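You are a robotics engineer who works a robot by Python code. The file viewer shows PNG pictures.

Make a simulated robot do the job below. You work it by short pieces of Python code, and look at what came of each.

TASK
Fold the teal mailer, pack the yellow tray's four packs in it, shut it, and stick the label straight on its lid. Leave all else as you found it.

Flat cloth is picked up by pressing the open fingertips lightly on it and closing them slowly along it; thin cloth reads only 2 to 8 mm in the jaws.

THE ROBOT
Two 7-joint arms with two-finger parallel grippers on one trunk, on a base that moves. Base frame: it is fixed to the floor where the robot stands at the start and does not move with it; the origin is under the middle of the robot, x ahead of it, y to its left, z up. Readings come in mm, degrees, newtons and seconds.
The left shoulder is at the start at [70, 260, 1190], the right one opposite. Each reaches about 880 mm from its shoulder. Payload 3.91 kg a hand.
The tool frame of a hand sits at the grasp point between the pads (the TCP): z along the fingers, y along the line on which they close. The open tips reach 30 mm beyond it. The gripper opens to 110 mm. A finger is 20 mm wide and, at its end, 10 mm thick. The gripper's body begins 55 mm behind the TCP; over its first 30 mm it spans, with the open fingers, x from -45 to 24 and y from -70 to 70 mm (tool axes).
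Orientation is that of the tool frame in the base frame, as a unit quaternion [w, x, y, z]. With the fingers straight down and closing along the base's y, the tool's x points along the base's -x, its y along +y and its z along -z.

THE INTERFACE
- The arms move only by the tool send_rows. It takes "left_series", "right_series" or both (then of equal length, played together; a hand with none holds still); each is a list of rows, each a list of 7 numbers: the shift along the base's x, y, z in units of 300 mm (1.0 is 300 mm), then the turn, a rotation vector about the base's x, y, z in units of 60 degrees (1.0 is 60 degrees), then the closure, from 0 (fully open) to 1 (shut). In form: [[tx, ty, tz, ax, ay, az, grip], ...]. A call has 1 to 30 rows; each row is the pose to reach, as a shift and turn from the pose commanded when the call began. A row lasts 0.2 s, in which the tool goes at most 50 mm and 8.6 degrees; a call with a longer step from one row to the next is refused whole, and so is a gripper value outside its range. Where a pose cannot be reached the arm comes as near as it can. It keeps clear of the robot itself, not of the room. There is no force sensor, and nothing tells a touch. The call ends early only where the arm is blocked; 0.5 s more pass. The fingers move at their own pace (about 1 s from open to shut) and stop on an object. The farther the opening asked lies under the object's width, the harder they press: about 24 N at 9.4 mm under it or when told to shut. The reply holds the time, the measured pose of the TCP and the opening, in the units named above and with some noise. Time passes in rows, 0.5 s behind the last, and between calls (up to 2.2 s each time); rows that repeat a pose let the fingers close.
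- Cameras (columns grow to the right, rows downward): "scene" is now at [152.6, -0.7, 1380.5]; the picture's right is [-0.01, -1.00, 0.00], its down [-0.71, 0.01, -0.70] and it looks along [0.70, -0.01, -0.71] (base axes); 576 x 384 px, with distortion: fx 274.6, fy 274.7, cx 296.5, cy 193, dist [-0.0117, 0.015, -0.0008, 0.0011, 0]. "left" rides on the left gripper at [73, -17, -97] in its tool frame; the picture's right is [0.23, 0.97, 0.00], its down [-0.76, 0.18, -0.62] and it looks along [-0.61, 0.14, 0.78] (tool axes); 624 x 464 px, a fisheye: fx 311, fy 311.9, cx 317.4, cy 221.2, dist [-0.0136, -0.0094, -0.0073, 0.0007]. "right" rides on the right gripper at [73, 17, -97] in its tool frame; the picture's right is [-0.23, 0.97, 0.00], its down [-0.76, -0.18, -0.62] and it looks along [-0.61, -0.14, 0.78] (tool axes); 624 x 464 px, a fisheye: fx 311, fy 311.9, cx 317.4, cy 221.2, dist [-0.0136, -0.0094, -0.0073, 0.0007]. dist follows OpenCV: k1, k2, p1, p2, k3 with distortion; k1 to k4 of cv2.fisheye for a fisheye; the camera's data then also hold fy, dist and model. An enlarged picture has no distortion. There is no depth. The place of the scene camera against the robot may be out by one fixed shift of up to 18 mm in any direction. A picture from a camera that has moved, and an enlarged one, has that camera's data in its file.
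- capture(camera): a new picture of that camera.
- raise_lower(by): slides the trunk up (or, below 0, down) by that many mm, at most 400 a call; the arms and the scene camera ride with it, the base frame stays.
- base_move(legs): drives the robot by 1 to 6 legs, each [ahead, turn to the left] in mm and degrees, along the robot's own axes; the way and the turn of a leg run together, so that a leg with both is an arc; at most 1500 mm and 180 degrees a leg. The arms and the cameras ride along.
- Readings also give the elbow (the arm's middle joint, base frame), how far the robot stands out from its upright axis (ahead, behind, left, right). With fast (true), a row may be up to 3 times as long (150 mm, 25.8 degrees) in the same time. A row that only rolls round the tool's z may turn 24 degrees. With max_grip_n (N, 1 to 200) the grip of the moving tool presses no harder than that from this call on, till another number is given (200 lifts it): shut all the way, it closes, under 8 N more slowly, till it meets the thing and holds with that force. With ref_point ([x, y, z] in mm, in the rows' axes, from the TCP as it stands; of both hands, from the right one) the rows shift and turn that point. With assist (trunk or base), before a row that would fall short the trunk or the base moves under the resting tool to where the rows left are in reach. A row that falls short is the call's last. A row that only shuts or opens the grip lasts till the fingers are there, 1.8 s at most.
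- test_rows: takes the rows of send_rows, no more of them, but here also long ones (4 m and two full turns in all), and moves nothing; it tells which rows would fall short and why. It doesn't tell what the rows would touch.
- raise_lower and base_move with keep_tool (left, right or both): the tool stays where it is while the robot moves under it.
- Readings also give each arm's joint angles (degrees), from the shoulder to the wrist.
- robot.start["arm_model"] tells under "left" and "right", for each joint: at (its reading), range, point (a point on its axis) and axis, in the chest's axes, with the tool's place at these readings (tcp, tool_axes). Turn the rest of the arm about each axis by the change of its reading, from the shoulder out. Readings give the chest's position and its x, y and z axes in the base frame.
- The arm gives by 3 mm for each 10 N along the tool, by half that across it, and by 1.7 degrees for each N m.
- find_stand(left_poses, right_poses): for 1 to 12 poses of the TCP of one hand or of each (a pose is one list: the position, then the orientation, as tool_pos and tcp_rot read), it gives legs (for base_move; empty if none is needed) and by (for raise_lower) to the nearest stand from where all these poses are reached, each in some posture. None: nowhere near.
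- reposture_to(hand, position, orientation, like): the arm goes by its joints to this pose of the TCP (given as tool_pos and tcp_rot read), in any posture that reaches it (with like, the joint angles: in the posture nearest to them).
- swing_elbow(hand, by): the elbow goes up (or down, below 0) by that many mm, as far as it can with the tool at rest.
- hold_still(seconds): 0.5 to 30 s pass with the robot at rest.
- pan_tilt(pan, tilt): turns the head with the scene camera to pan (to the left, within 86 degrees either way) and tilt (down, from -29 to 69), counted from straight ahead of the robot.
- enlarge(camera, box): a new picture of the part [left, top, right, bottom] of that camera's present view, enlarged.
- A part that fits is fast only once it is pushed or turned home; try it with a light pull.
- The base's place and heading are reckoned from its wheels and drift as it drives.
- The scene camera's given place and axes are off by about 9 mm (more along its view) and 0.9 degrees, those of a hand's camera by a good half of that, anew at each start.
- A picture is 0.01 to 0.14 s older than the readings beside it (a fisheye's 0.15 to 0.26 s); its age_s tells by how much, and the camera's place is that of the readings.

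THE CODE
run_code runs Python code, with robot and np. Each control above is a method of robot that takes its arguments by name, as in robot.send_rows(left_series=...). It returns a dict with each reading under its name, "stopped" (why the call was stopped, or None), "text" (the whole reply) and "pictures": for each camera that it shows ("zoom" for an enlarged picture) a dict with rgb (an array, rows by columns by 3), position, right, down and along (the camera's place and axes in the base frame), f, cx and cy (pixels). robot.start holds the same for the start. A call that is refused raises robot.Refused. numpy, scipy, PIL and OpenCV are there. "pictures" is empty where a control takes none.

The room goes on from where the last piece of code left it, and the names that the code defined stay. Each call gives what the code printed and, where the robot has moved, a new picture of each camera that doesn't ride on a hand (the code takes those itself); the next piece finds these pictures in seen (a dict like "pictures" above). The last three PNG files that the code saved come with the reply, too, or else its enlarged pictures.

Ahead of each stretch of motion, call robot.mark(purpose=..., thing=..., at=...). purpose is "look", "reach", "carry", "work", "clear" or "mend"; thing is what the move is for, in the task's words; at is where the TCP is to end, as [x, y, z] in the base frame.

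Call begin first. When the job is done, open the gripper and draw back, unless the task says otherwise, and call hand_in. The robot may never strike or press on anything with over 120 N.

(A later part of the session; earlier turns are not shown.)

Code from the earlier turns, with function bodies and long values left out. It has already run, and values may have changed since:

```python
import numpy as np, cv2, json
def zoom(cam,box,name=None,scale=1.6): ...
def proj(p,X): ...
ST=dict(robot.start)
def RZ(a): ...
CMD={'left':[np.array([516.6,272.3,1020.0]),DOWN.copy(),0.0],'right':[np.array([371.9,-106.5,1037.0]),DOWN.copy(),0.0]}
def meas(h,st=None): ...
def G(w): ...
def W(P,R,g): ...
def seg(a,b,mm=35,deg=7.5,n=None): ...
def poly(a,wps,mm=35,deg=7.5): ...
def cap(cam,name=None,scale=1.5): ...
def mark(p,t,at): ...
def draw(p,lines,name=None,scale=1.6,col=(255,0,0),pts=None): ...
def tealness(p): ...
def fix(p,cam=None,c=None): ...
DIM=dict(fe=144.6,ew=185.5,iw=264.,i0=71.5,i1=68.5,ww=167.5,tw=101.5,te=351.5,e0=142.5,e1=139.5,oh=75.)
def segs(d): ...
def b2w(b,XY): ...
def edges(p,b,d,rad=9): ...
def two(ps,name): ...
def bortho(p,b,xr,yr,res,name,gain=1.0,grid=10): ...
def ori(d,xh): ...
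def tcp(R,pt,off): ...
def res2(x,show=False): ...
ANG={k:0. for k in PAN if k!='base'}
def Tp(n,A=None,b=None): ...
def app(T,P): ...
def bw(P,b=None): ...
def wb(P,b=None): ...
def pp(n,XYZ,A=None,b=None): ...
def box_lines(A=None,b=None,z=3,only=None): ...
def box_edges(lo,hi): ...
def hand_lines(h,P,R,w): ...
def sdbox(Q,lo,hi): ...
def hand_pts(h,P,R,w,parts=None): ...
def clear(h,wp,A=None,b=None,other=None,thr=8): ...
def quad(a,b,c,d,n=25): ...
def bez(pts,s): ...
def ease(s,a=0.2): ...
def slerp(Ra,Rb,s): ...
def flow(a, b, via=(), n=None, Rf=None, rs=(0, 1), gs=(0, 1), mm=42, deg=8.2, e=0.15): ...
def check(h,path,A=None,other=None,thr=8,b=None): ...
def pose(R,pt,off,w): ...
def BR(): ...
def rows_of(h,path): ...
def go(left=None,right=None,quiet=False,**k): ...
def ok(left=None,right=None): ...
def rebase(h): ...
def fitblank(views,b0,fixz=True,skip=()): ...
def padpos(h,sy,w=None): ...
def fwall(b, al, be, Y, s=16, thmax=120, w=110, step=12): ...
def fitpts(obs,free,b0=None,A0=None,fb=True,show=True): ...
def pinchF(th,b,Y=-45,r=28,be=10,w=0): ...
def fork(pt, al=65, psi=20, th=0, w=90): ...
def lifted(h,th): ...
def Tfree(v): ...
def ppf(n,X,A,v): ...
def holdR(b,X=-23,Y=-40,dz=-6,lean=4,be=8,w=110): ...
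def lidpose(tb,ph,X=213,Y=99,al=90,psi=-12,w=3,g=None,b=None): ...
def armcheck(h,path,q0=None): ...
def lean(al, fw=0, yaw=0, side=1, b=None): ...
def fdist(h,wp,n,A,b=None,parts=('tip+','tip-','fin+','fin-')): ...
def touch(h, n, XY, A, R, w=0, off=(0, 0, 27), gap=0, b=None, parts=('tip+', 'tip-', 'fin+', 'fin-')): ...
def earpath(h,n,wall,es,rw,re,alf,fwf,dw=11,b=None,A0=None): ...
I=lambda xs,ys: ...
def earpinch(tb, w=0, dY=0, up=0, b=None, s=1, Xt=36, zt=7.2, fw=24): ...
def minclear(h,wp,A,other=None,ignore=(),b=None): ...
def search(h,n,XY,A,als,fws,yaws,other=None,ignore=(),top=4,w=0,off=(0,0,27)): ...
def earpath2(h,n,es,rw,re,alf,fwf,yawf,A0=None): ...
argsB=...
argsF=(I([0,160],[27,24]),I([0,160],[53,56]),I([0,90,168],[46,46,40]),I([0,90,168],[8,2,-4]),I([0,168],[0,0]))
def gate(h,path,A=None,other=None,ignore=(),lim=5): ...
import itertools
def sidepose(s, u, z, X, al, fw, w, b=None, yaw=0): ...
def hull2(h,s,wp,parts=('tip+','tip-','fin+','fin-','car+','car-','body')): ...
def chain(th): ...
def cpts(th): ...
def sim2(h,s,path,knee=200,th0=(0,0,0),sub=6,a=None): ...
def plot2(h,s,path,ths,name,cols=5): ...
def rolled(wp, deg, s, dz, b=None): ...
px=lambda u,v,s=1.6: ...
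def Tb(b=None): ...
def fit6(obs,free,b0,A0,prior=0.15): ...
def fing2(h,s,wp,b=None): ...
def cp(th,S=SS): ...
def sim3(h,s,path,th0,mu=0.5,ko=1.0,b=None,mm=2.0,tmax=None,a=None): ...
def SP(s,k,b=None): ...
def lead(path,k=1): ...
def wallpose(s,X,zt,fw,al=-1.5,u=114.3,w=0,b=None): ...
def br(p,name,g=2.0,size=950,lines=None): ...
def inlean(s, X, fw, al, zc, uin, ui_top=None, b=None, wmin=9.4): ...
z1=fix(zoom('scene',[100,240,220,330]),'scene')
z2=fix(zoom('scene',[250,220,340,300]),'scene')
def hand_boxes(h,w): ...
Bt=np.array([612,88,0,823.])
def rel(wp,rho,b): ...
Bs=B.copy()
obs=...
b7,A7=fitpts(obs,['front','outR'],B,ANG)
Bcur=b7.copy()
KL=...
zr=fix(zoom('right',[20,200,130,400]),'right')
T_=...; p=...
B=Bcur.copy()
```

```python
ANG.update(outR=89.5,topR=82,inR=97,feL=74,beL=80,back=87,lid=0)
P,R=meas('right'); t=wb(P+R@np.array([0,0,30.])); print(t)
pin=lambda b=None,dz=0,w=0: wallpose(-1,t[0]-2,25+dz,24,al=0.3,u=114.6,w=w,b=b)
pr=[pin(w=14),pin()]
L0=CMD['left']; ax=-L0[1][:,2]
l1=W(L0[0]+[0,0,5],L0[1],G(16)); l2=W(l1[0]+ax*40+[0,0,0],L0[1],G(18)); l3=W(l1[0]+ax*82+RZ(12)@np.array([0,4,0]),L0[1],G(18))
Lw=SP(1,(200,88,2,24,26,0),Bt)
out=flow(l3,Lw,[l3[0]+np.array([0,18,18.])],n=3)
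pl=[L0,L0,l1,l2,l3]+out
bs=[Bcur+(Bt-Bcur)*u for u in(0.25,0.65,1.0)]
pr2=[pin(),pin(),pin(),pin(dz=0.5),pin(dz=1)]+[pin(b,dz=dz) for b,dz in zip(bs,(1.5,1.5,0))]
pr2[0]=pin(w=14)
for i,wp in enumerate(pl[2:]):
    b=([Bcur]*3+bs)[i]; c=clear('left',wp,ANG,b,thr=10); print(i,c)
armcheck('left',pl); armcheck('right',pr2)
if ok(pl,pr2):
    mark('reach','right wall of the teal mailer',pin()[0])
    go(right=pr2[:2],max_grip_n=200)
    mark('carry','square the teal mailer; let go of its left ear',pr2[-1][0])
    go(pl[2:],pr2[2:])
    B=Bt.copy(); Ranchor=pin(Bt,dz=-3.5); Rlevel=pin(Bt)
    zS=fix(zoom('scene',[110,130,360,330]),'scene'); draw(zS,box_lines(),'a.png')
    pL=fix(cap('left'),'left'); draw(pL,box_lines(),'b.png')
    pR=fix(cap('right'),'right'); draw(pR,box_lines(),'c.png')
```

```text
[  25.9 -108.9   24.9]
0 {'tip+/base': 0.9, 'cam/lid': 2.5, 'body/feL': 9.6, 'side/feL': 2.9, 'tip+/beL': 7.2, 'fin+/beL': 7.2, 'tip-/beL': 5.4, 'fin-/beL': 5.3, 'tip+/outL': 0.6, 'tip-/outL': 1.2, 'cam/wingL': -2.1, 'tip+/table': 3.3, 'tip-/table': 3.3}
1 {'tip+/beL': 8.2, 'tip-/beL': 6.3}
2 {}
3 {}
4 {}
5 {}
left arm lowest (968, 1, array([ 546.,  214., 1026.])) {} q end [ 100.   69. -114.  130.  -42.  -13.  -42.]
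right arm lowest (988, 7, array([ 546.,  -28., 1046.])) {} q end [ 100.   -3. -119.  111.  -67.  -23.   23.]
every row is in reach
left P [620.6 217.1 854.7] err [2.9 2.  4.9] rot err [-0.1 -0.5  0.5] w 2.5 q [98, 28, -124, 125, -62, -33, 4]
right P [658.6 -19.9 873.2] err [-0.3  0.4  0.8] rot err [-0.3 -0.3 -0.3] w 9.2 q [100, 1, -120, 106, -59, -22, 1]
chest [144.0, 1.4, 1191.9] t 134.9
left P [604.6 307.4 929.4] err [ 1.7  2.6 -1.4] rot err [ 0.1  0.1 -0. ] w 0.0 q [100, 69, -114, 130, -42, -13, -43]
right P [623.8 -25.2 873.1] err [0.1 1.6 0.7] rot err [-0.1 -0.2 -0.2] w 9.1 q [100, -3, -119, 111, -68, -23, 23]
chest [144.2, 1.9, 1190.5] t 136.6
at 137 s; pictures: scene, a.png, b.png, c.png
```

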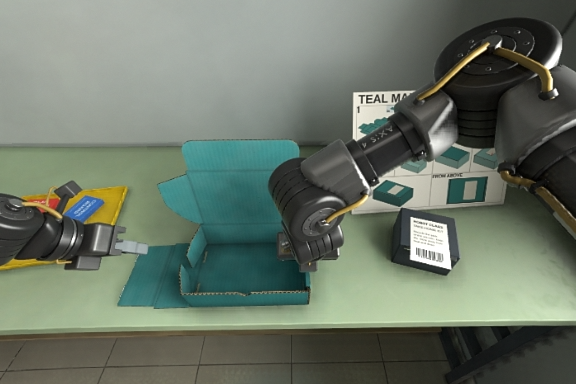

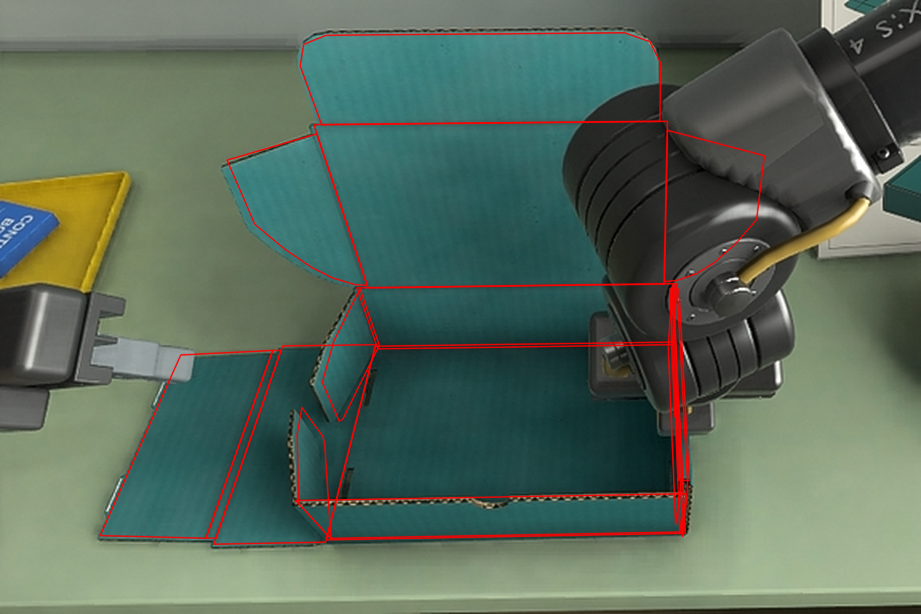

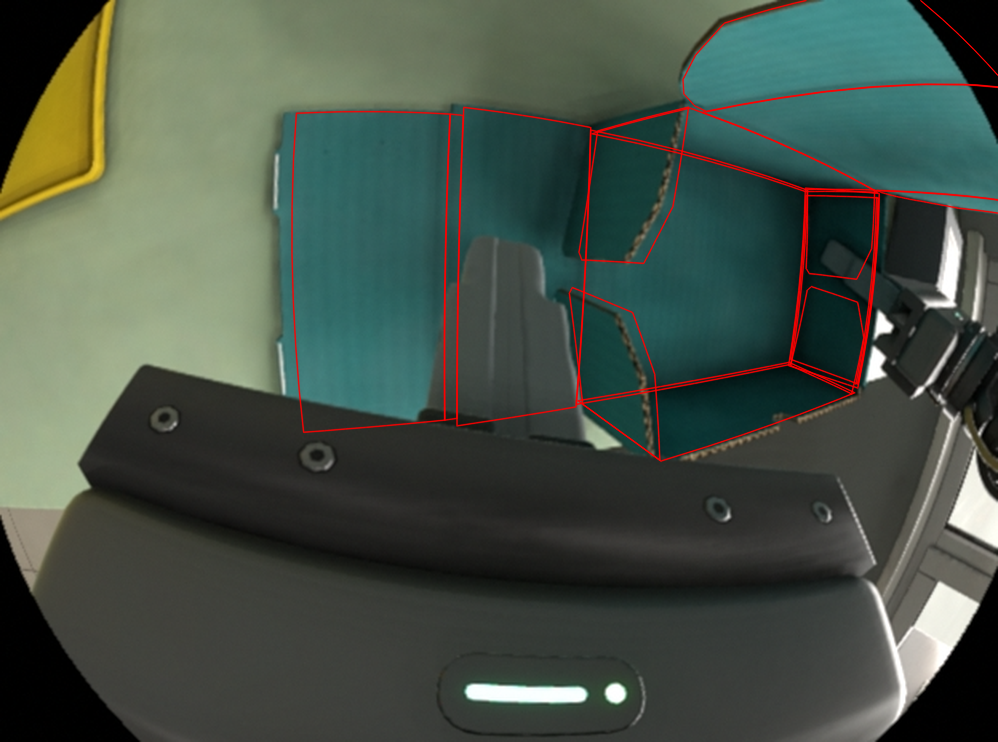

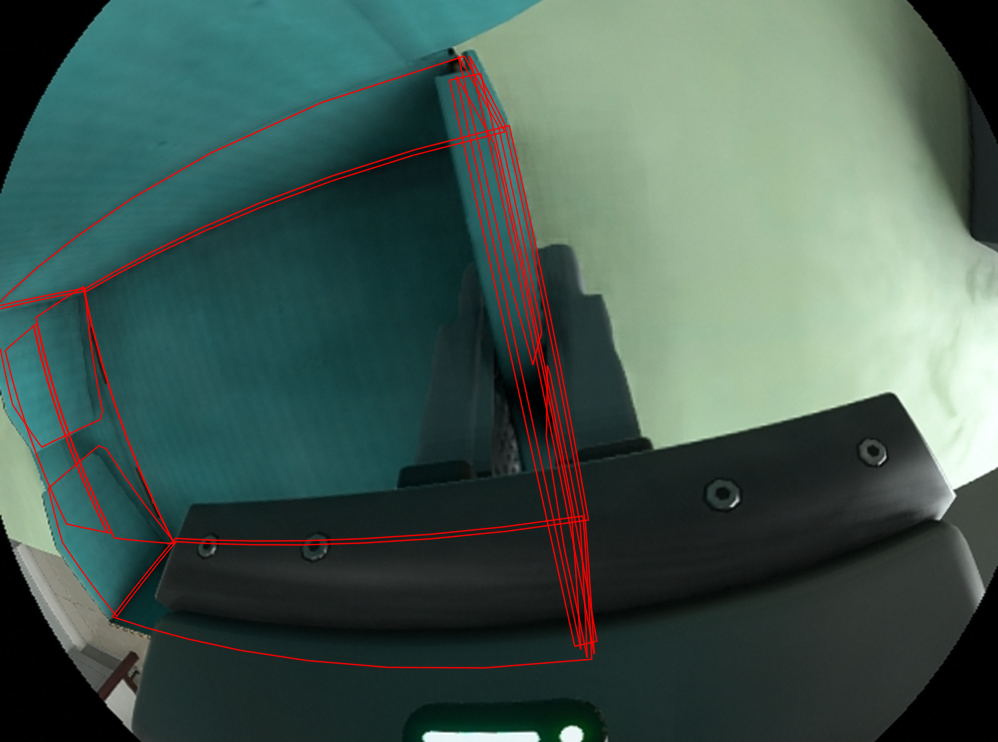

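```python
z1=fix(zoom('scene',[110,225,230,320]),'scene'); draw(z1,box_lines(),'a.png')
z2=fix(zoom('scene',[250,235,340,315]),'scene'); draw(z2,box_lines(),'b.png')
Bn=fitblank([('scene',z1['raw'])],B,skip=tuple(k for k in range(40) if k not in (15,16,17,4,5,6))); print(Bn)
for e in (0,70,100,130,150,168): print(e,[round(float(f(e)),1) for f in argsB],[round(float(f(e)),1) for f in argsF])
print(segs(DIM)[[4,5,6,15,16,17]])
```

```text
fit [610.   89.    0.2] n 20 med 0.05
[610.   89.    0.2 823. ]
0 [35.0, 54.0, 48.0, 7.0, -3.0] [27.0, 53.0, 46.0, 8.0, 0.0]
70 [35.4, 54.4, 42.7, 16.1, -15.4] [25.7, 54.3, 46.0, 3.3, 0.0]
100 [35.6, 54.6, 42.5, 21.2, -18.4] [25.1, 54.9, 45.2, 1.2, 0.0]
130 [35.8, 54.8, 42.3, 26.4, -21.3] [24.6, 55.4, 42.9, -1.1, 0.0]
150 [35.9, 54.9, 42.1, 29.9, -23.2] [24.2, 55.8, 41.4, -2.6, 0.0]
168 [36.0, 55.0, 42.0, 33.0, -25.0] [24.0, 56.0, 40.0, -4.0, 0.0]
[[[ -72.5  198. ]
  [ -69.7  258. ]]

 [[  72.5  198. ]
  [  69.7  258. ]]

 [[ -18.   264.9]
  [  18.   264.9]]

 [[ -72.5 -198. ]
  [ -69.7 -258. ]]

 [[  72.5 -198. ]
  [  69.7 -258. ]]

 [[ -18.  -264.9]
  [  18.  -264.9]]]
at 137 s; pictures: a.png, b.png
```

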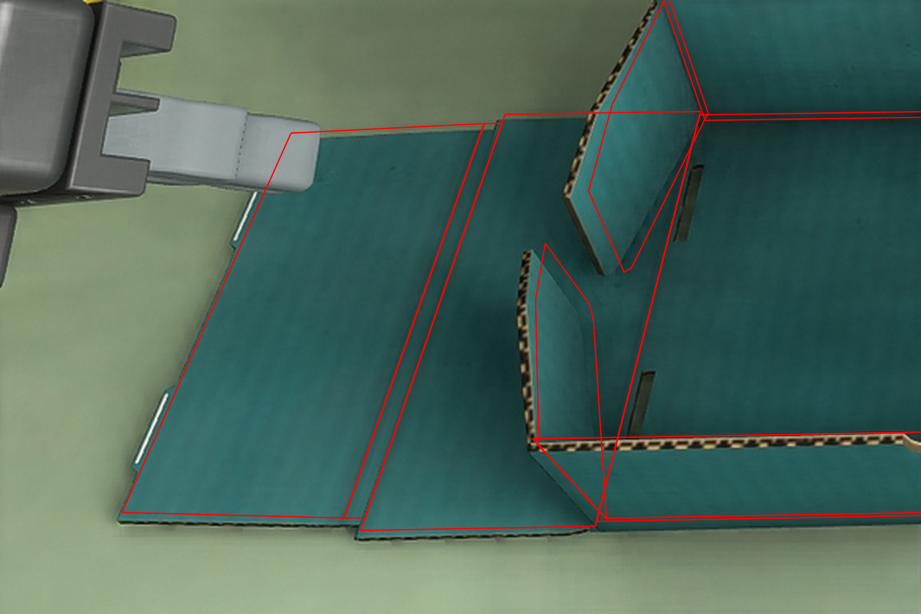

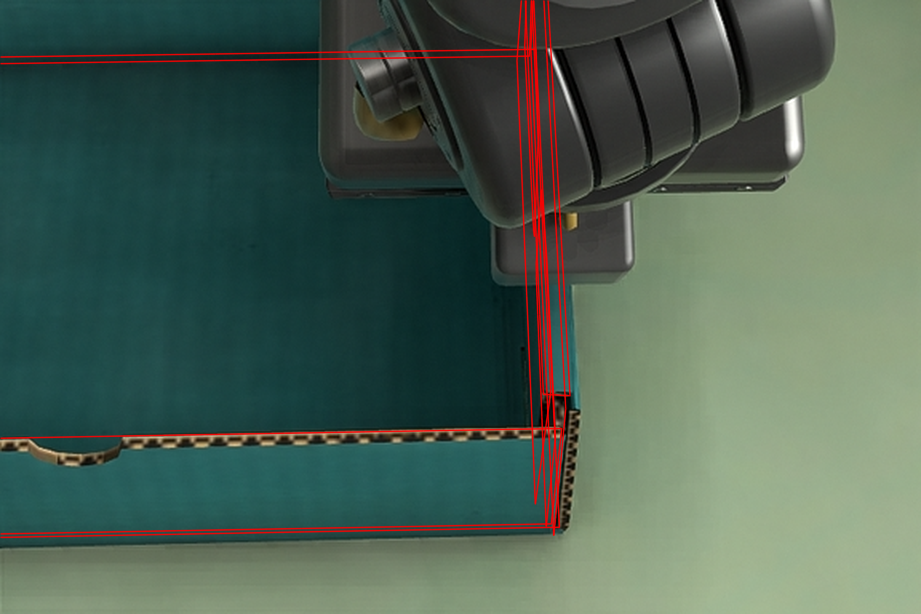

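```python
B=np.array([610.3,88.6,0.2,823])
b_,A_=fitpts([(z1,'feL',(-128.5,186,1.5),px(527,251)),(z1,'beL',(128.5,186,1.5),px(568,195)),(z1,'beL',(82,186,1.5),px(603,274)),(z1,'front',(-146.3,115,1.5),px(533,447))],['feL','beL','front'],B,ANG,fb=False)
ANG.update(A_)
aB=list(argsB[:4])+[lambda e:-argsB[4](e)]; aF=list(argsF[:4])+[lambda e:-argsF[4](e)]
esB=[66,84,102,120,137,153,167]; pB,AsB=earpath2('left','beL',esB,*aB)
esF=[62,82,102,121,139,154,167]; A1=dict(ANG,beL=92); pF,AsF=earpath2('left','feL',esF,*aF,A0=A1)
for nm,p_,As_ in(('B',pB,AsB),('F',pF,AsF)):
    print(nm,[wb(w_[0]+w_[1][:,2]*30).round().tolist() for w_ in p_]); check('left',p_,As_,CMD['right'],thr=9); armcheck('left',p_)
```

```text
b [610.3  88.6   0.2 823. ] {'feL': 71.3, 'beL': 76.5, 'front': 85.2} res [0.4 0.6 0.4 1.2]
B [[35.0, 149.0, 37.0], [26.0, 133.0, 38.0], [23.0, 114.0, 38.0], [26.0, 96.0, 38.0], [33.0, 82.0, 38.0], [44.0, 70.0, 37.0], [56.0, 63.0, 37.0]]
left near: {'body/feL': (-10.1, 6), 'side/feL': (-2.0, 4), 'tip+/beL': (-0.3, 5), 'tip-/beL': (1.8, 6), 'house/feL': (2.8, 6), 'fin-/feL': (3.2, 3), 'fin+/feL': (6.5, 2), 'car-/feL': (7.4, 4)}
left arm lowest (936, 6, array([523., 247., 994.])) {} q end [  77.   49. -112.  127.   -9.  -47.  -41.]
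F [[-36.0, 151.0, 29.0], [-25.0, 132.0, 29.0], [-22.0, 113.0, 29.0], [-23.0, 96.0, 28.0], [-30.0, 81.0, 28.0], [-41.0, 69.0, 26.0], [-53.0, 61.0, 25.0]]
left near: {'tip+/feL': (1.0, 6), 'tip-/feL': (1.5, 6), 'fin+/feL': (7.3, 6), 'fin-/feL': (8.8, 6)}
left arm lowest (943, 0, array([ 563.,  397., 1001.])) {} q end [  88.   50. -115.  121.  -32.    5.  -23.]
at 137 s; pictures: none, as the robot has not moved
```

```python
res={}
for e in (100,135,167):
    A=dict(ANG,beL=e); out=[]
    for rw,al,fw,yaw in itertools.product((40,47),(12,22,32,42),(25,33,41),(0,12,25)):
        wp=touch('left','beL',(75.5+rw,115+54),A,lean(al,fw,yaw,side=1))
        k,d=minclear('left',wp,A,CMD['right'],ignore=('beL',)); out.append((d,k,rw,al,fw,yaw))
    out.sort(reverse=True); print(e,out[:6])
```

```text
100 [(17.2, 'fin+/feL', 47, 42, 25, 0), (15.0, 'fin-/feL', 47, 12, 25, 12), (14.9, 'cam/wingL', 47, 12, 25, 0), (14.6, 'fin-/feL', 47, 12, 25, 25), (14.0, 'fin+/feL', 40, 42, 25, 0), (13.8, 'fin+/feL', 47, 42, 33, 0)]
135 [(25.7, 'body/feL', 47, 12, 33, 12), (23.8, 'side/feL', 47, 12, 33, 0), (23.5, 'body/feL', 47, 12, 33, 25), (22.4, 'body/feL', 47, 22, 25, 25), (21.8, 'cam/wingL', 47, 12, 25, 25), (21.8, 'cam/wingL', 40, 12, 25, 25)]
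167 [(13.5, 'tip+/back', 47, 12, 41, 12), (13.0, 'tip+/back', 47, 12, 33, 25), (13.0, 'tip+/back', 40, 12, 33, 25), (12.6, 'tip+/back', 47, 12, 41, 25), (12.6, 'tip+/back', 40, 12, 41, 25), (12.0, 'body/feL', 47, 22, 33, 25)]
at 137 s; pictures: none, as the robot has not moved
```

```python
aB=[I([66,167],[44,44]),I([66,167],[53,54]),I([66,120,167],[20,15,13]),I([66,120,167],[28,32,37]),I([66,120,167],[8,13,18])]
esB=[68,86,104,122,139,154,167]; pB,AsB=earpath2('left','beL',esB,*aB)
app_=flow(CMD['left'],pB[0],[pB[0][0]+np.array([-3,22,18.])],mm=32)
back,Ab=earpath2('left','beL',[146,120,94],*aB)
mid=flow(back[-1],pF[0],[back[-1][0]+np.array([-4,62,4.]),pF[0][0]+np.array([6,40,6.])],mm=30,rs=(0.1,1))
Am=dict(ANG,beL=93)
check('left',app_,ANG,CMD['right'],thr=9); check('left',pB,AsB,CMD['right'],thr=9); check('left',mid,Am,CMD['right'],thr=9); print(len(app_),len(mid))
ret,Ar=earpath2('left','feL',[146,120,94,72],*aF,A0=A1)
waitL=SP(1,(284,17,2,38,26,0))
out=flow(ret[-1],waitL,[ret[-1][0]+np.array([5,70,12.]),waitL[0]+np.array([0,0,32.])],mm=40,rs=(0,0.8))
check('left',out,dict(ANG,beL=93,feL=85),CMD['right'],thr=14)
p1=app_+poly(pB[0],pB[1:]); p2=poly(pB[-1],back)+mid+poly(pF[0],pF[1:]); p3=poly(pF[-1],ret)+out
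armcheck('left',p1+p2+p3); print(len(p1),len(p2),len(p3))
good=ok(p1+p2+p3)
```

```text
left near: {'tip+/beL': (7.8, 2)}
left near: {'tip+/beL': (0.3, 0), 'tip-/beL': (4.5, 6)}
left near: {}
3 6
left near: {'tip-/table': (4.3, 6), 'tip+/table': (9.8, 6)}
left arm lowest (932, 34, array([536., 512., 990.])) {} q end [  87.   79. -119.  109.  -22.   15.  -70.]
9 15 11
every row is in reach
at 137 s; pictures: scene
```

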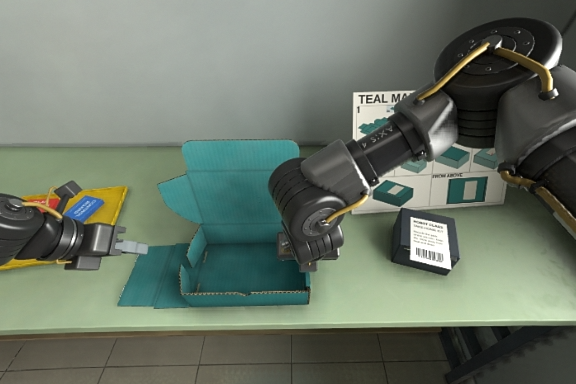

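```python
Rlevel=[CMD['right'][0].copy(),CMD['right'][1].copy(),1.0]; Ranchor=W(Rlevel[0]+[0,0,-3.5],Rlevel[1],1)
mark('work','crease the back-left ear of the teal mailer',p1[-1][0])
go(p1,[Ranchor])
A=dict(ANG,beL=165)
zS=fix(zoom('scene',[130,180,330,320]),'scene'); draw(zS,box_lines(A),'a.png')
pL=fix(cap('left'),'left'); draw(pL,box_lines(A),'b.png')
pR=fix(cap('right'),'right'); draw(pR,box_lines(A),'c.png')
```

```text
left P [644.7 156.6 887.5] err [-1.   1.6 -0.3] rot err [-0.1 -0.2  0.3] w 0.0 q [101, 14, -126, 128, -71, -48, 39]
right P [623.5 -25.2 873.1] err [-0.2  1.6  4.2] rot err [-0.  -0.3 -0.2] w 9.1 q [100, -3, -119, 111, -68, -23, 24]
chest [142.9, 2.2, 1188.1] t 138.9
at 139 s; pictures: scene, a.png, b.png, c.png
```

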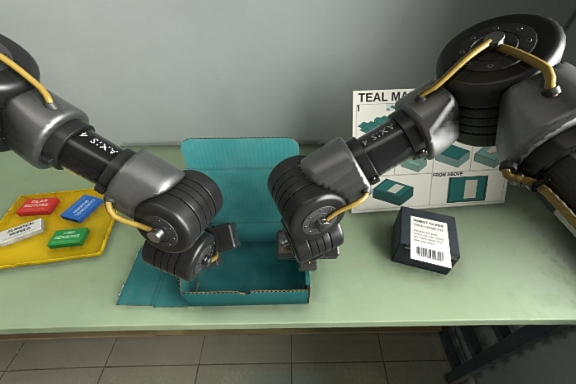

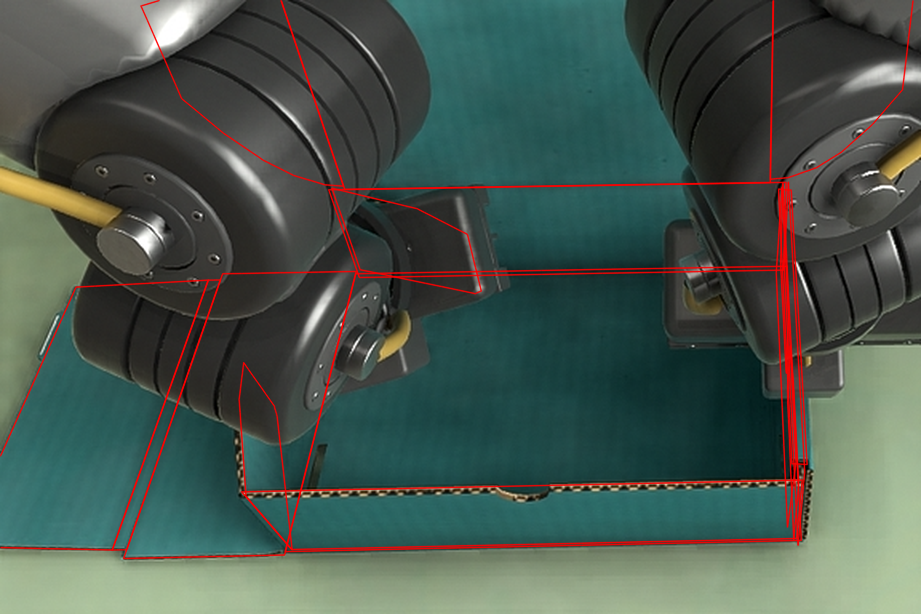

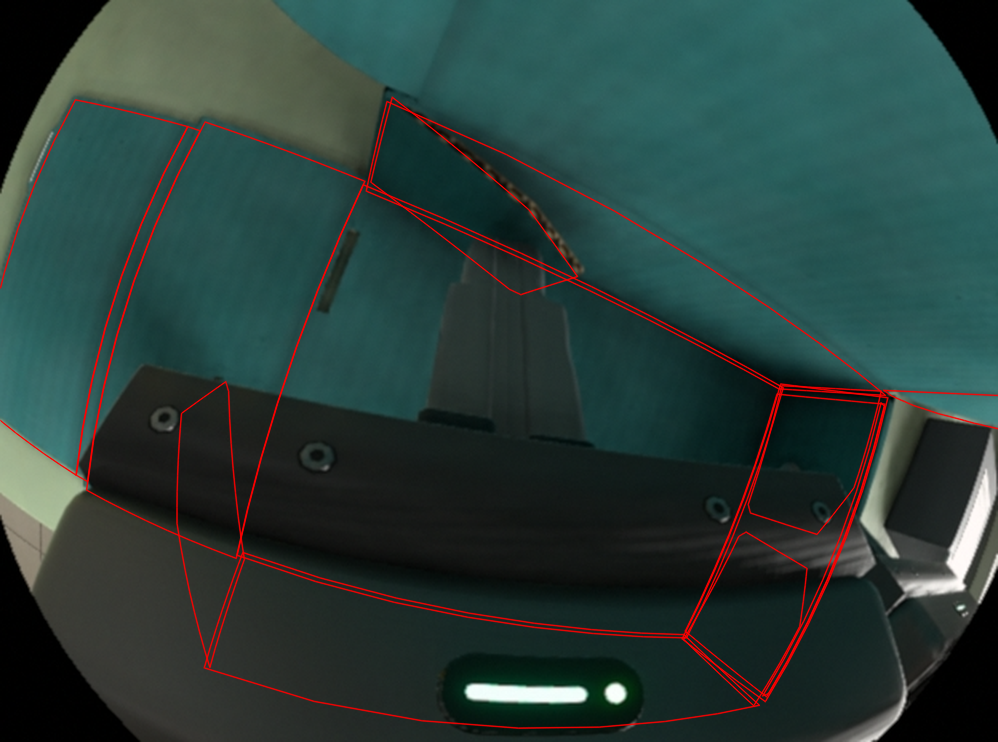

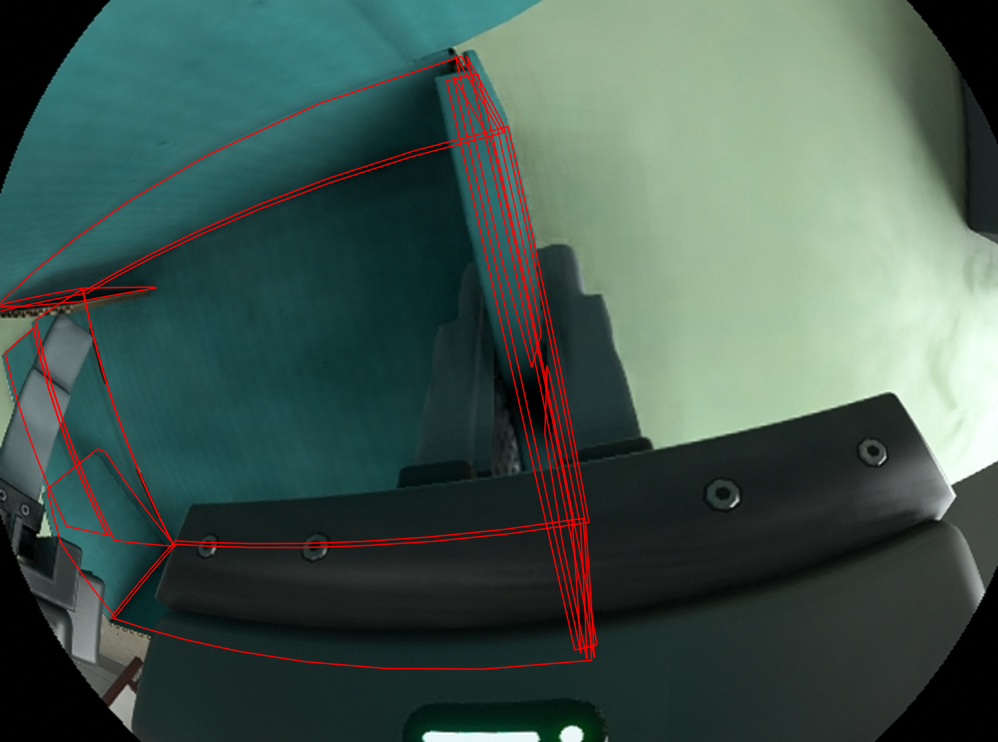

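```python
mark('work','crease the front-left ear of the teal mailer',p2[-1][0])
go(p2)
A=dict(ANG,beL=90,feL=165)
zS=fix(zoom('scene',[160,210,280,320]),'scene'); draw(zS,box_lines(A),'a.png')
pL=fix(cap('left'),'left'); draw(pL,box_lines(A),'b.png')
pR=fix(cap('right'),'right'); draw(pR,box_lines(A),'c.png')
```

```text
left P [561.3 171.6 867.9] err [ 2.7  2.5 -0.2] rot err [0.3 0.2 0.3] w 0.0 q [90, 50, -116, 121, -32, 6, -23]
right P [623.5 -25.3 873.1] err [-0.2  1.5  4.2] rot err [-0.  -0.3 -0.2] w 9.1 q [101, -4, -119, 112, -67, -22, 24]
chest [143.4, 1.1, 1186.3] t 143.1
at 143 s; pictures: scene, a.png, b.png, c.png
```

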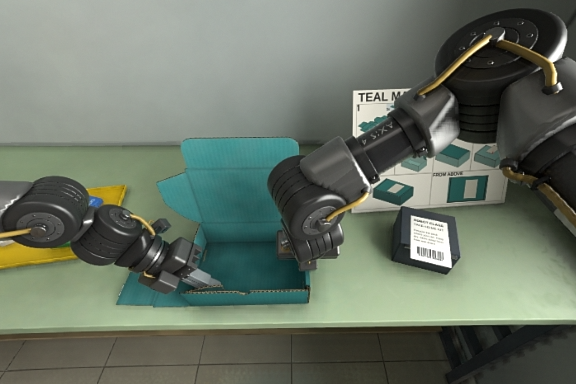

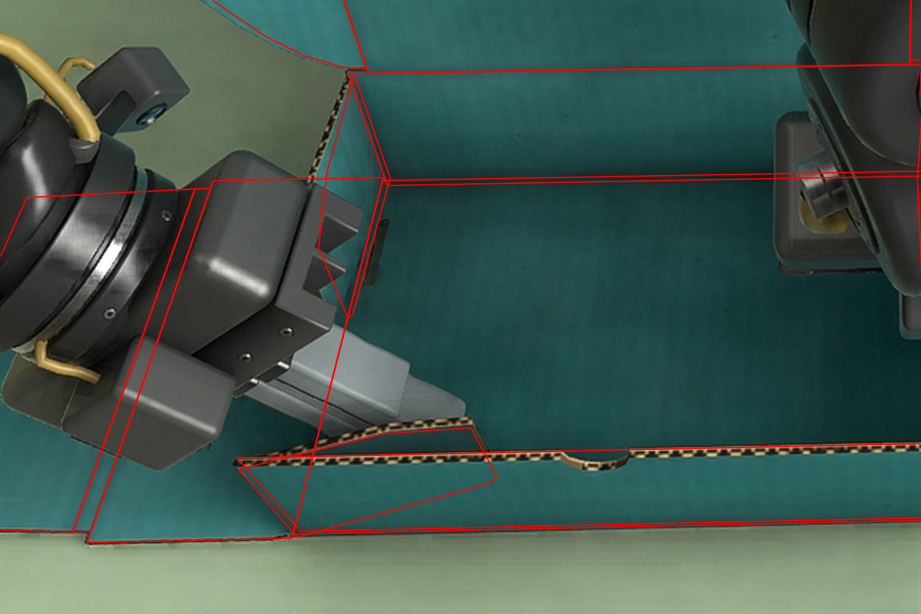

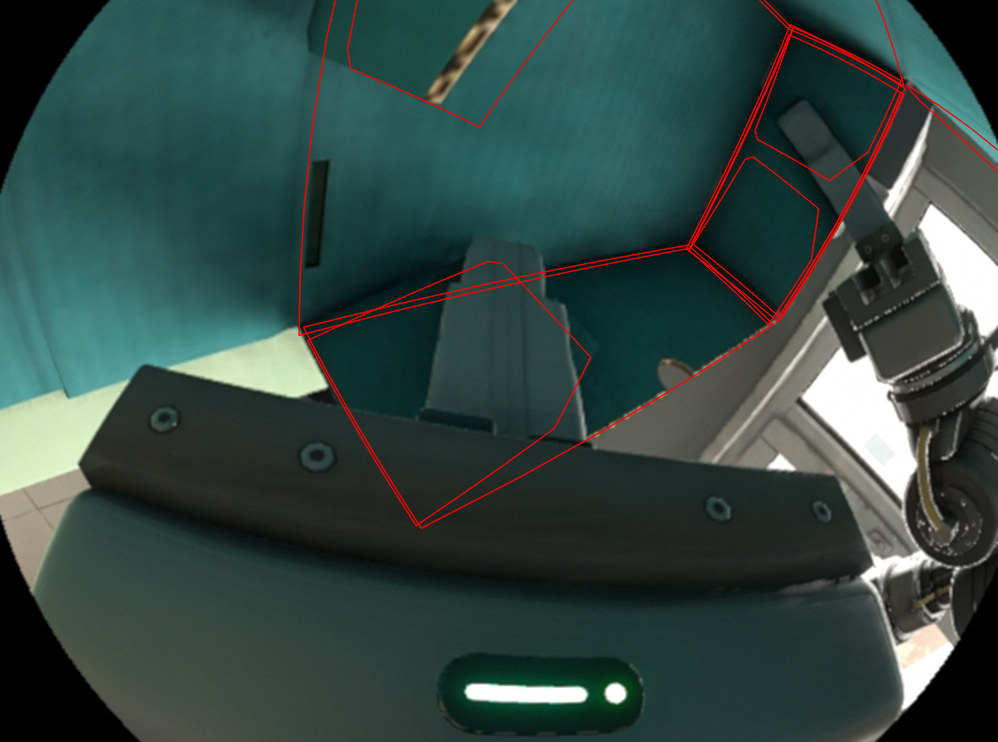

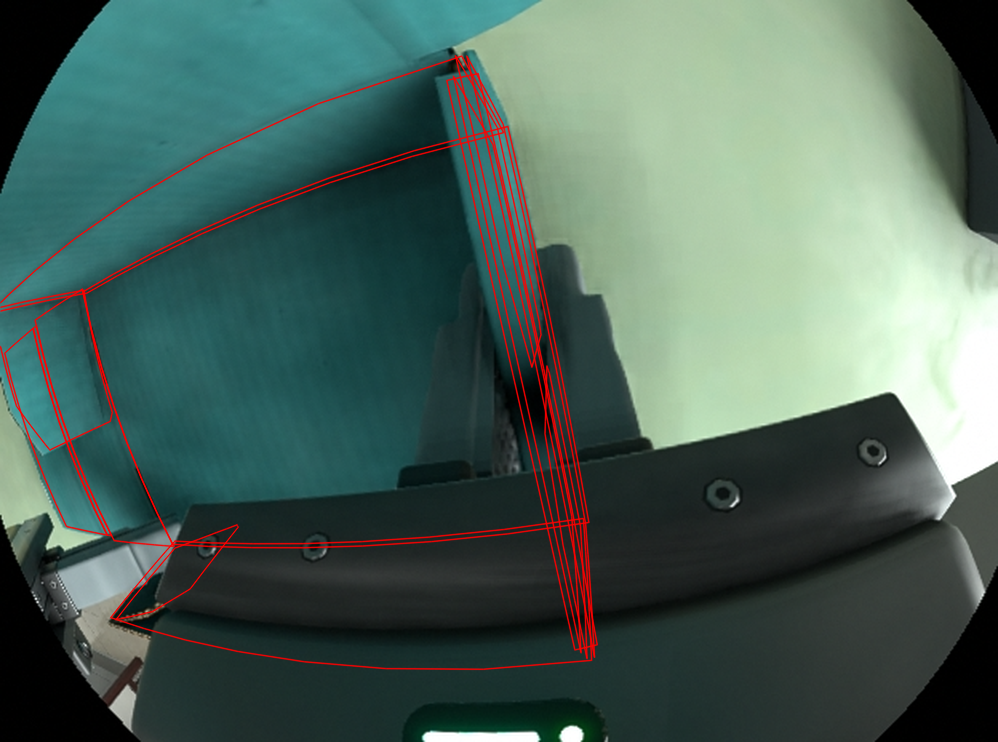

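```python
ANG.update(beL=83,feL=84)
ex,_=earpath2('left','feL',[171],*aF,A0=A1)
under=SP(1,(240,17,2,38,26,0))
pl=ex+ex+poly(ex[0],ret)+out+[waitL]+seg(waitL,under,n=2)
rr=lambda d,dz=0: rolled(Rlevel,d,-1,dz)
n=len(pl); pr=[Ranchor]*(n-5)+[rr(0,0.5),rr(3,1),rr(6,1),rr(8.3,1),rr(8.3,1)]
for i in range(n-6,n):
    rho=[0,0,3,6,8.3,8.3][i-(n-6)]; c=clear('left',rel(pl[i],rho,B),ANG,thr=14); print(rho,wb(pl[i][0]+pl[i][1][:,2]*30).round(),{k:v for k,v in c.items() if 'table' not in k})
armcheck('right',pr)
if ok(pl,pr):
    mark('reach','left side flap of the teal mailer',pl[-1][0])
    go(pl,pr)
    brl=np.r_[bw((0,-117+117*np.cos(np.radians(8)),0))[:2],B[2],823,8,0,117*np.sin(np.radians(8))+0.5]
    zS=fix(zoom('scene',[100,190,280,320]),'scene'); draw(zS,box_lines(ANG,brl),'a.png')
    pL=fix(cap('left'),'left'); draw(pL,box_lines(ANG,brl),'b.png')
```

```text
0 [ -1. 275.  31.] {}
0 [  3. 287.  21.] {}
3 [  3. 288.  14.] {'body/tray': 8.8}
6 [  3. 288.  14.] {'body/tray': 10.5, 'house/tray': 10.1}
8.3 [  3. 266.  14.] {'fin+/inL': 14.0, 'cam/tray': 10.6, 'cam/packs': 12.9}
8.3 [  3. 244.  14.] {'tip+/inL': 9.0, 'fin+/inL': -2.4, 'fin-/inL': 10.7, 'cam/tray': 12.8}
right arm lowest (984, 0, array([ 546.,  -28., 1042.])) {} q end [ 100.    4. -118.  116.  -61.  -28.   20.]
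every row is in reach
left P [606.8 352.8 856.5] err [4.4 1.8 1. ] rot err [ 0.   0.1 -0.1] w 0.0 q [85, 75, -118, 113, -21, 8, -66]
right P [623.6 -32.9 872.2] err [-0.1  1.4 -0.9] rot err [-0.4 -0.4 -0.4] w 9.1 q [99, 3, -119, 115, -61, -29, 21]
chest [145.5, 2.1, 1190.9] t 147.4
at 147 s; pictures: scene, a.png, b.png
```

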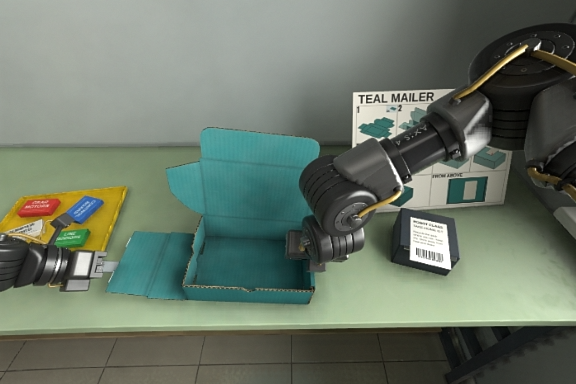

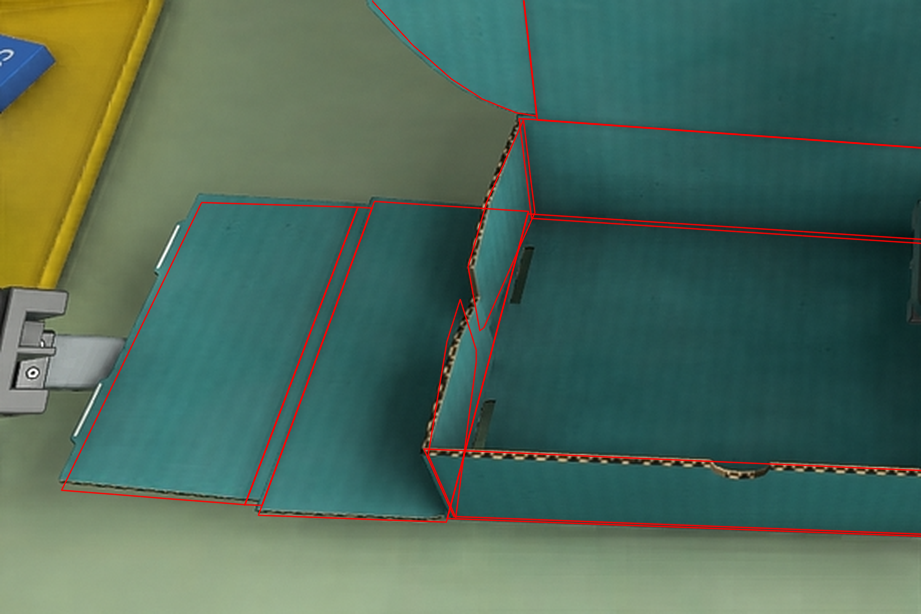

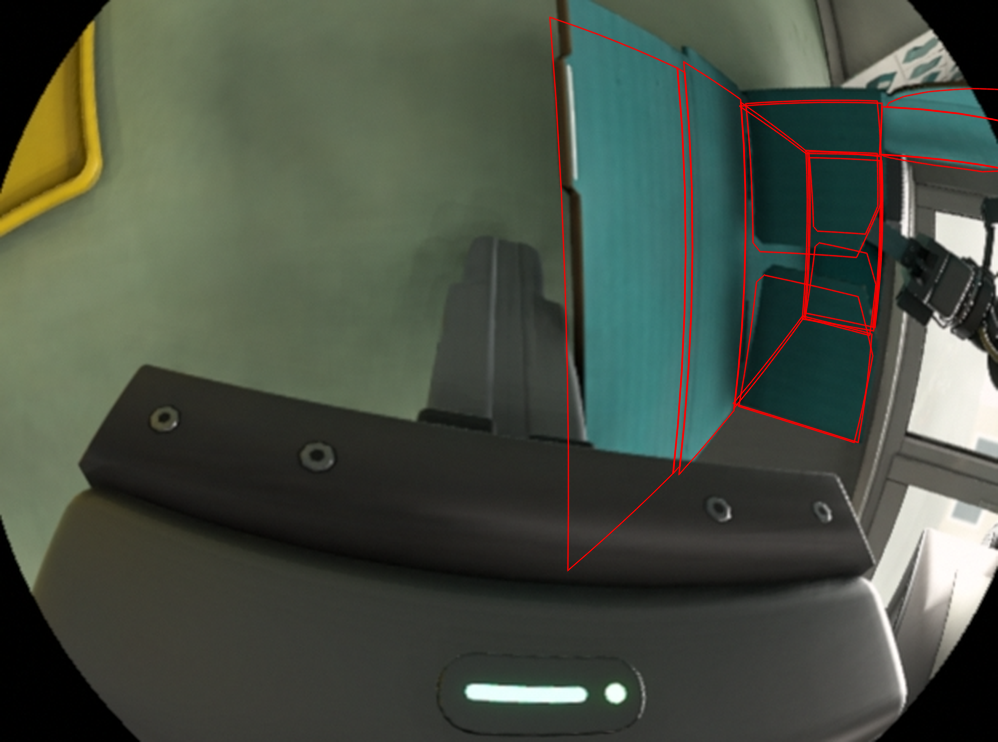

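```python
ANG.update(feL=92)
KL2=[(8.3,(226,17,0,38,26,0)),(6,(219,18,0,38,26,0)),(4,(212.5,20,0,38,26,0)),(2,(205,24,0,38.5,26,0)),(0,(196.5,28,0,39,26,0)),(0,(189,38,0,40.5,26.5,0)),(0,(179.5,48,0,42,27,0))]
pl=[SP(1,k) for _,k in KL2]; pr=[rr(8.3,1),rr(6,1),rr(4,0.5),rr(2,-0.5),rr(0,-2.5),Ranchor,Ranchor]
if ok(pl,pr):
    mark('work','fold up the left side wall of the teal mailer',pl[-1][0])
    go(pl,pr)
    ANG.update(outL=38,topL=20,inL=19)
    zS=fix(zoom('scene',[100,190,280,320]),'scene'); draw(zS,box_lines(),'a.png')
    pL=fix(cap('left'),'left'); draw(pL,box_lines(),'b.png')
```

```text
every row is in reach
left P [603.1 294.9 885.7] err [2.1 3.  0.8] rot err [0.  0.3 0.2] w 0.0 q [85, 72, -114, 120, -20, 3, -61]
right P [624.1 -27.6 873.6] err [ 0.4 -0.8  4.7] rot err [-0.2 -0.2 -0.2] w 9.1 q [100, -4, -119, 111, -68, -23, 24]
chest [143.8, 1.3, 1191.7] t 149.2
at 149 s; pictures: scene, a.png, b.png
```

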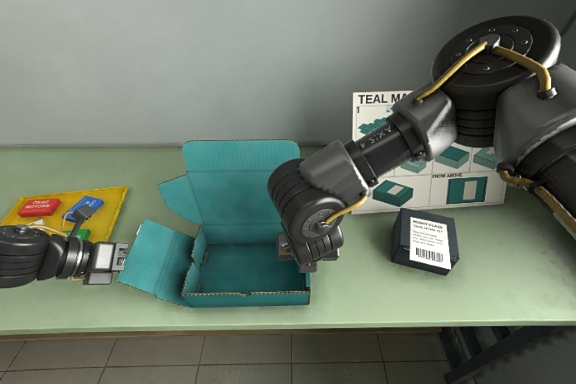

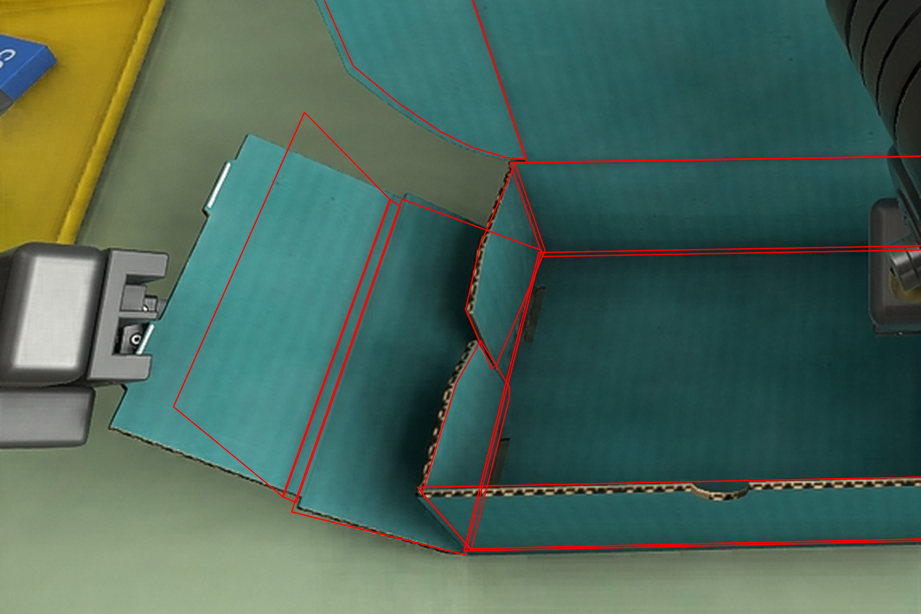

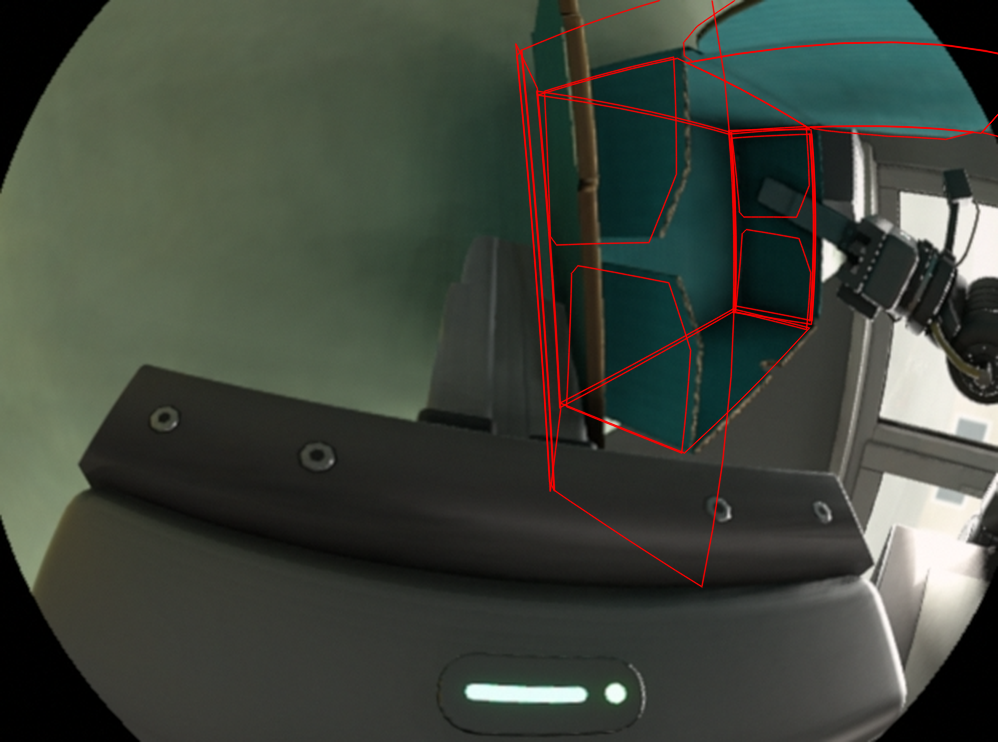

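```python
obs=[(zS,'outL',(-77,189,3),px(297,505)),(zS,'outL',(77,189,3),px(405,194)),(zS,'inL',(70,265,3),px(248,135)),(zS,'inL',(-70,265,3),px(111,425)),(zS,'front',(-146.3,115,1.5),px(421,492)),(zS,'front',(-75.5,115,0),px(465,553)),(zS,'back',(146.5,115,1.5),px(512,160))]
b7,A7=fitpts(obs,['outL','topL','inL'],B,ANG)
P,R=meas('left'); print(wb(P+R@np.array([0,5,30.]),b7),wb(P+R@np.array([10,10,30.]),b7),wb(P+R@np.array([-10,10,30.]),b7))
KL3=[(182,48.5,2,42,27,0),(170,61,2,44,28,0),(155,72,2,47,29,0),(138,82,3,53,30,22),(119,92,4,57,31,44),(99,100,6,53,32,60),(79,94,10,43,32,58),(69,80,15,28,32,53),(70,60,20,14,32,46),(78,41,23,5,32,37),(88,27,25,0,32,27),(97,23,26,-1,31,18)]
p=[SP(1,k) for k in KL3]
for wp,k in zip(p,KL3):
    w=k[5]; R=wp[1]; print(wb(wp[0]+R@np.array([0,-w/2,30])).round().tolist(),end=' ')
print()
for mu,ko in((1.0,1.5),(0.4,3.5),(0.5,2.5)):
    T_=sim4('left',1,p[:9],(A7['outL'],(A7['topL']+A7['inL'])/2,(A7['topL']+A7['inL'])/2),mu,ko,mm=2.2); print(mu,ko,[(int(t[0]),int(t[1]+t[2])) for t in T_])
plot2('left',1,p[:9],T_,'a.png')
As=[dict(ANG,outL=t[0],topL=t[1],inL=t[2]) for t in T_]+[dict(ANG,outL=88,topL=a,inL=a) for a in(72,81,86)]
check('left',p,As,CMD['right'],thr=14); armcheck('left',p)
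```

```text
b [611.   88.3   0.2 823. ] {'outL': 41.3, 'topL': -27.4, 'inL': 35.7} res [0.6 0.4 0.5 0.7 1.7 1.9 0.6]
[  1.6 182.8  48.8] [  9.  179.1  56.3] [ -8.8 179.1  47.3]
[4.0, 186.0, 46.0] [4.0, 174.0, 58.0] [4.0, 158.0, 69.0] [14.0, 154.0, 63.0] [25.0, 146.0, 57.0] [34.0, 138.0, 56.0] [33.0, 125.0, 58.0] [29.0, 120.0, 57.0] [27.0, 119.0, 50.0] [25.0, 120.0, 38.0] [25.0, 120.0, 27.0] [26.0, 120.0, 23.0] 
1.0 1.5 [(40, 23), (53, 14), (64, 19), (76, 16), (85, 31), (91, 44), (90, 76), (91, 97), (90, 123)]
0.4 3.5 [(40, 23), (49, 40), (62, 27), (72, 48), (79, 63), (71, 86), (83, 87), (87, 100), (88, 124)]
0.5 2.5 [(40, 23), (51, 23), (62, 27), (75, 24), (82, 46), (73, 84), (83, 86), (88, 100), (88, 124)]
left near: {'fin-/beL': (-5.8, 11), 'tip-/beL': (-5.5, 11), 'fin-/outL': (-2.1, 11), 'fin-/topL': (-2.1, 11), 'tip+/inL': (-1.1, 9), 'tip-/outL': (-0.7, 11), 'tip+/topL': (-0.2, 2), 'body/inL': (1.9, 0), 'tip+/outL': (3.3, 2), 'side/topL': (3.4, 11), 'side/inL': (3.4, 11), 'tip-/topL': (4.1, 8), 'side/outL': (4.2, 11), 'fin-/inL': (4.3, 11), 'fin+/inL': (5.2, 11), 'fin-/feL': (5.2, 11), 'tip-/inL': (6.5, 2), 'side/feL': (7.1, 11), 'body/topL': (8.2, 11), 'car-/outL': (8.6, 11), 'car-/topL': (8.6, 11), 'body/outL': (8.9, 11), 'car-/inL': (9.4, 11), 'fin+/feL': (9.9, 11), 'tip-/feL': (10.0, 10), 'fin+/topL': (10.5, 11), 'body/feL': (11.4, 11), 'tip+/feL': (13.2, 11), 'car+/topL': (13.9, 11), 'car+/inL': (13.9, 11)}
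left arm lowest (937, 4, array([563., 407., 995.])) {} q end [ 100.   20. -128.  129.  -67.  -43.   17.]
at 149 s; pictures: a.png
```

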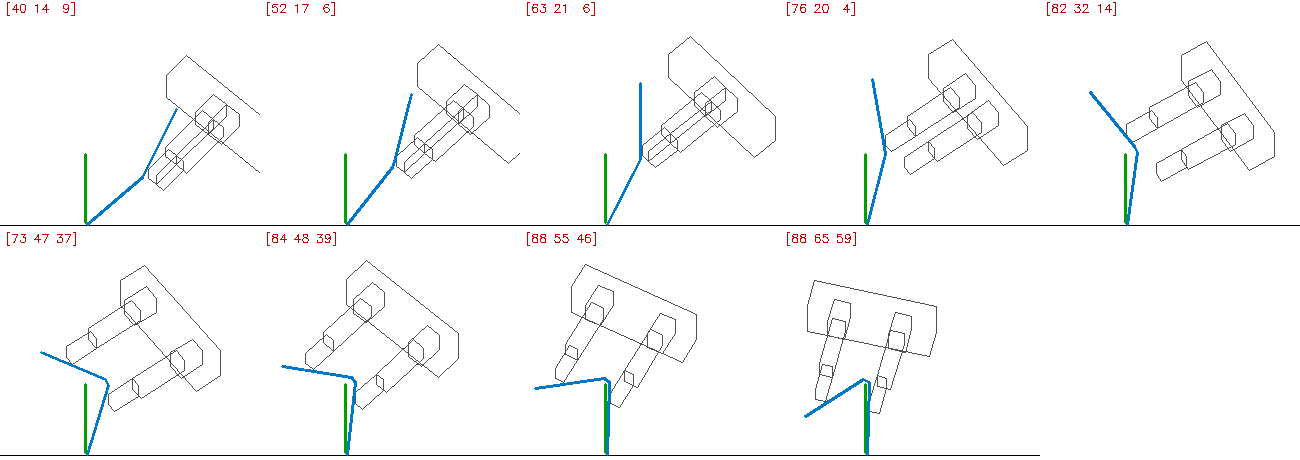

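```python
B=np.array([610.8,88.4,0.2,823])
p=[SP(1,(k[0]-1.8,)+k[1:]) for k in KL3]
pl=lead(poly(CMD['left'],p[1:8],mm=15,deg=6.5),1); print(len(pl))
if ok(pl):
    mark('work','roll the left inner wall of the teal mailer over the ears',pl[-1][0])
    go(pl)
    ANG.update(outL=89,topL=52,inL=42,feL=90,beL=90)
    zS=fix(zoom('scene',[140,200,280,320]),'scene'); draw(zS,box_lines(),'a.png')
    pL=fix(cap('left'),'left'); draw(pL,box_lines(),'b.png')
    pR=fix(cap('right'),'right'); draw(pR,box_lines(),'c.png')
    P,R=meas('left'); print(wb(P+R@np.array([0,-ST['left_width']/2,30.])))
```

```text
13
every row is in reach
left P [620.8 197.9 910.2] err [1.6 0.4 0.3] rot err [-0.  -0.1  0. ] w 53.5 q [94, 54, -116, 131, -29, -30, -39]
right P [624.3 -28.  873.5] err [ 0.6 -1.2  4.6] rot err [-0.3 -0.5 -0.7] w 9.1 q [101, -4, -119, 111, -68, -23, 25]
chest [144.4, 1.6, 1187.3] t 152.4
[ 31.2 119.   57.1]
at 152 s; pictures: scene, a.png, b.png, c.png
```

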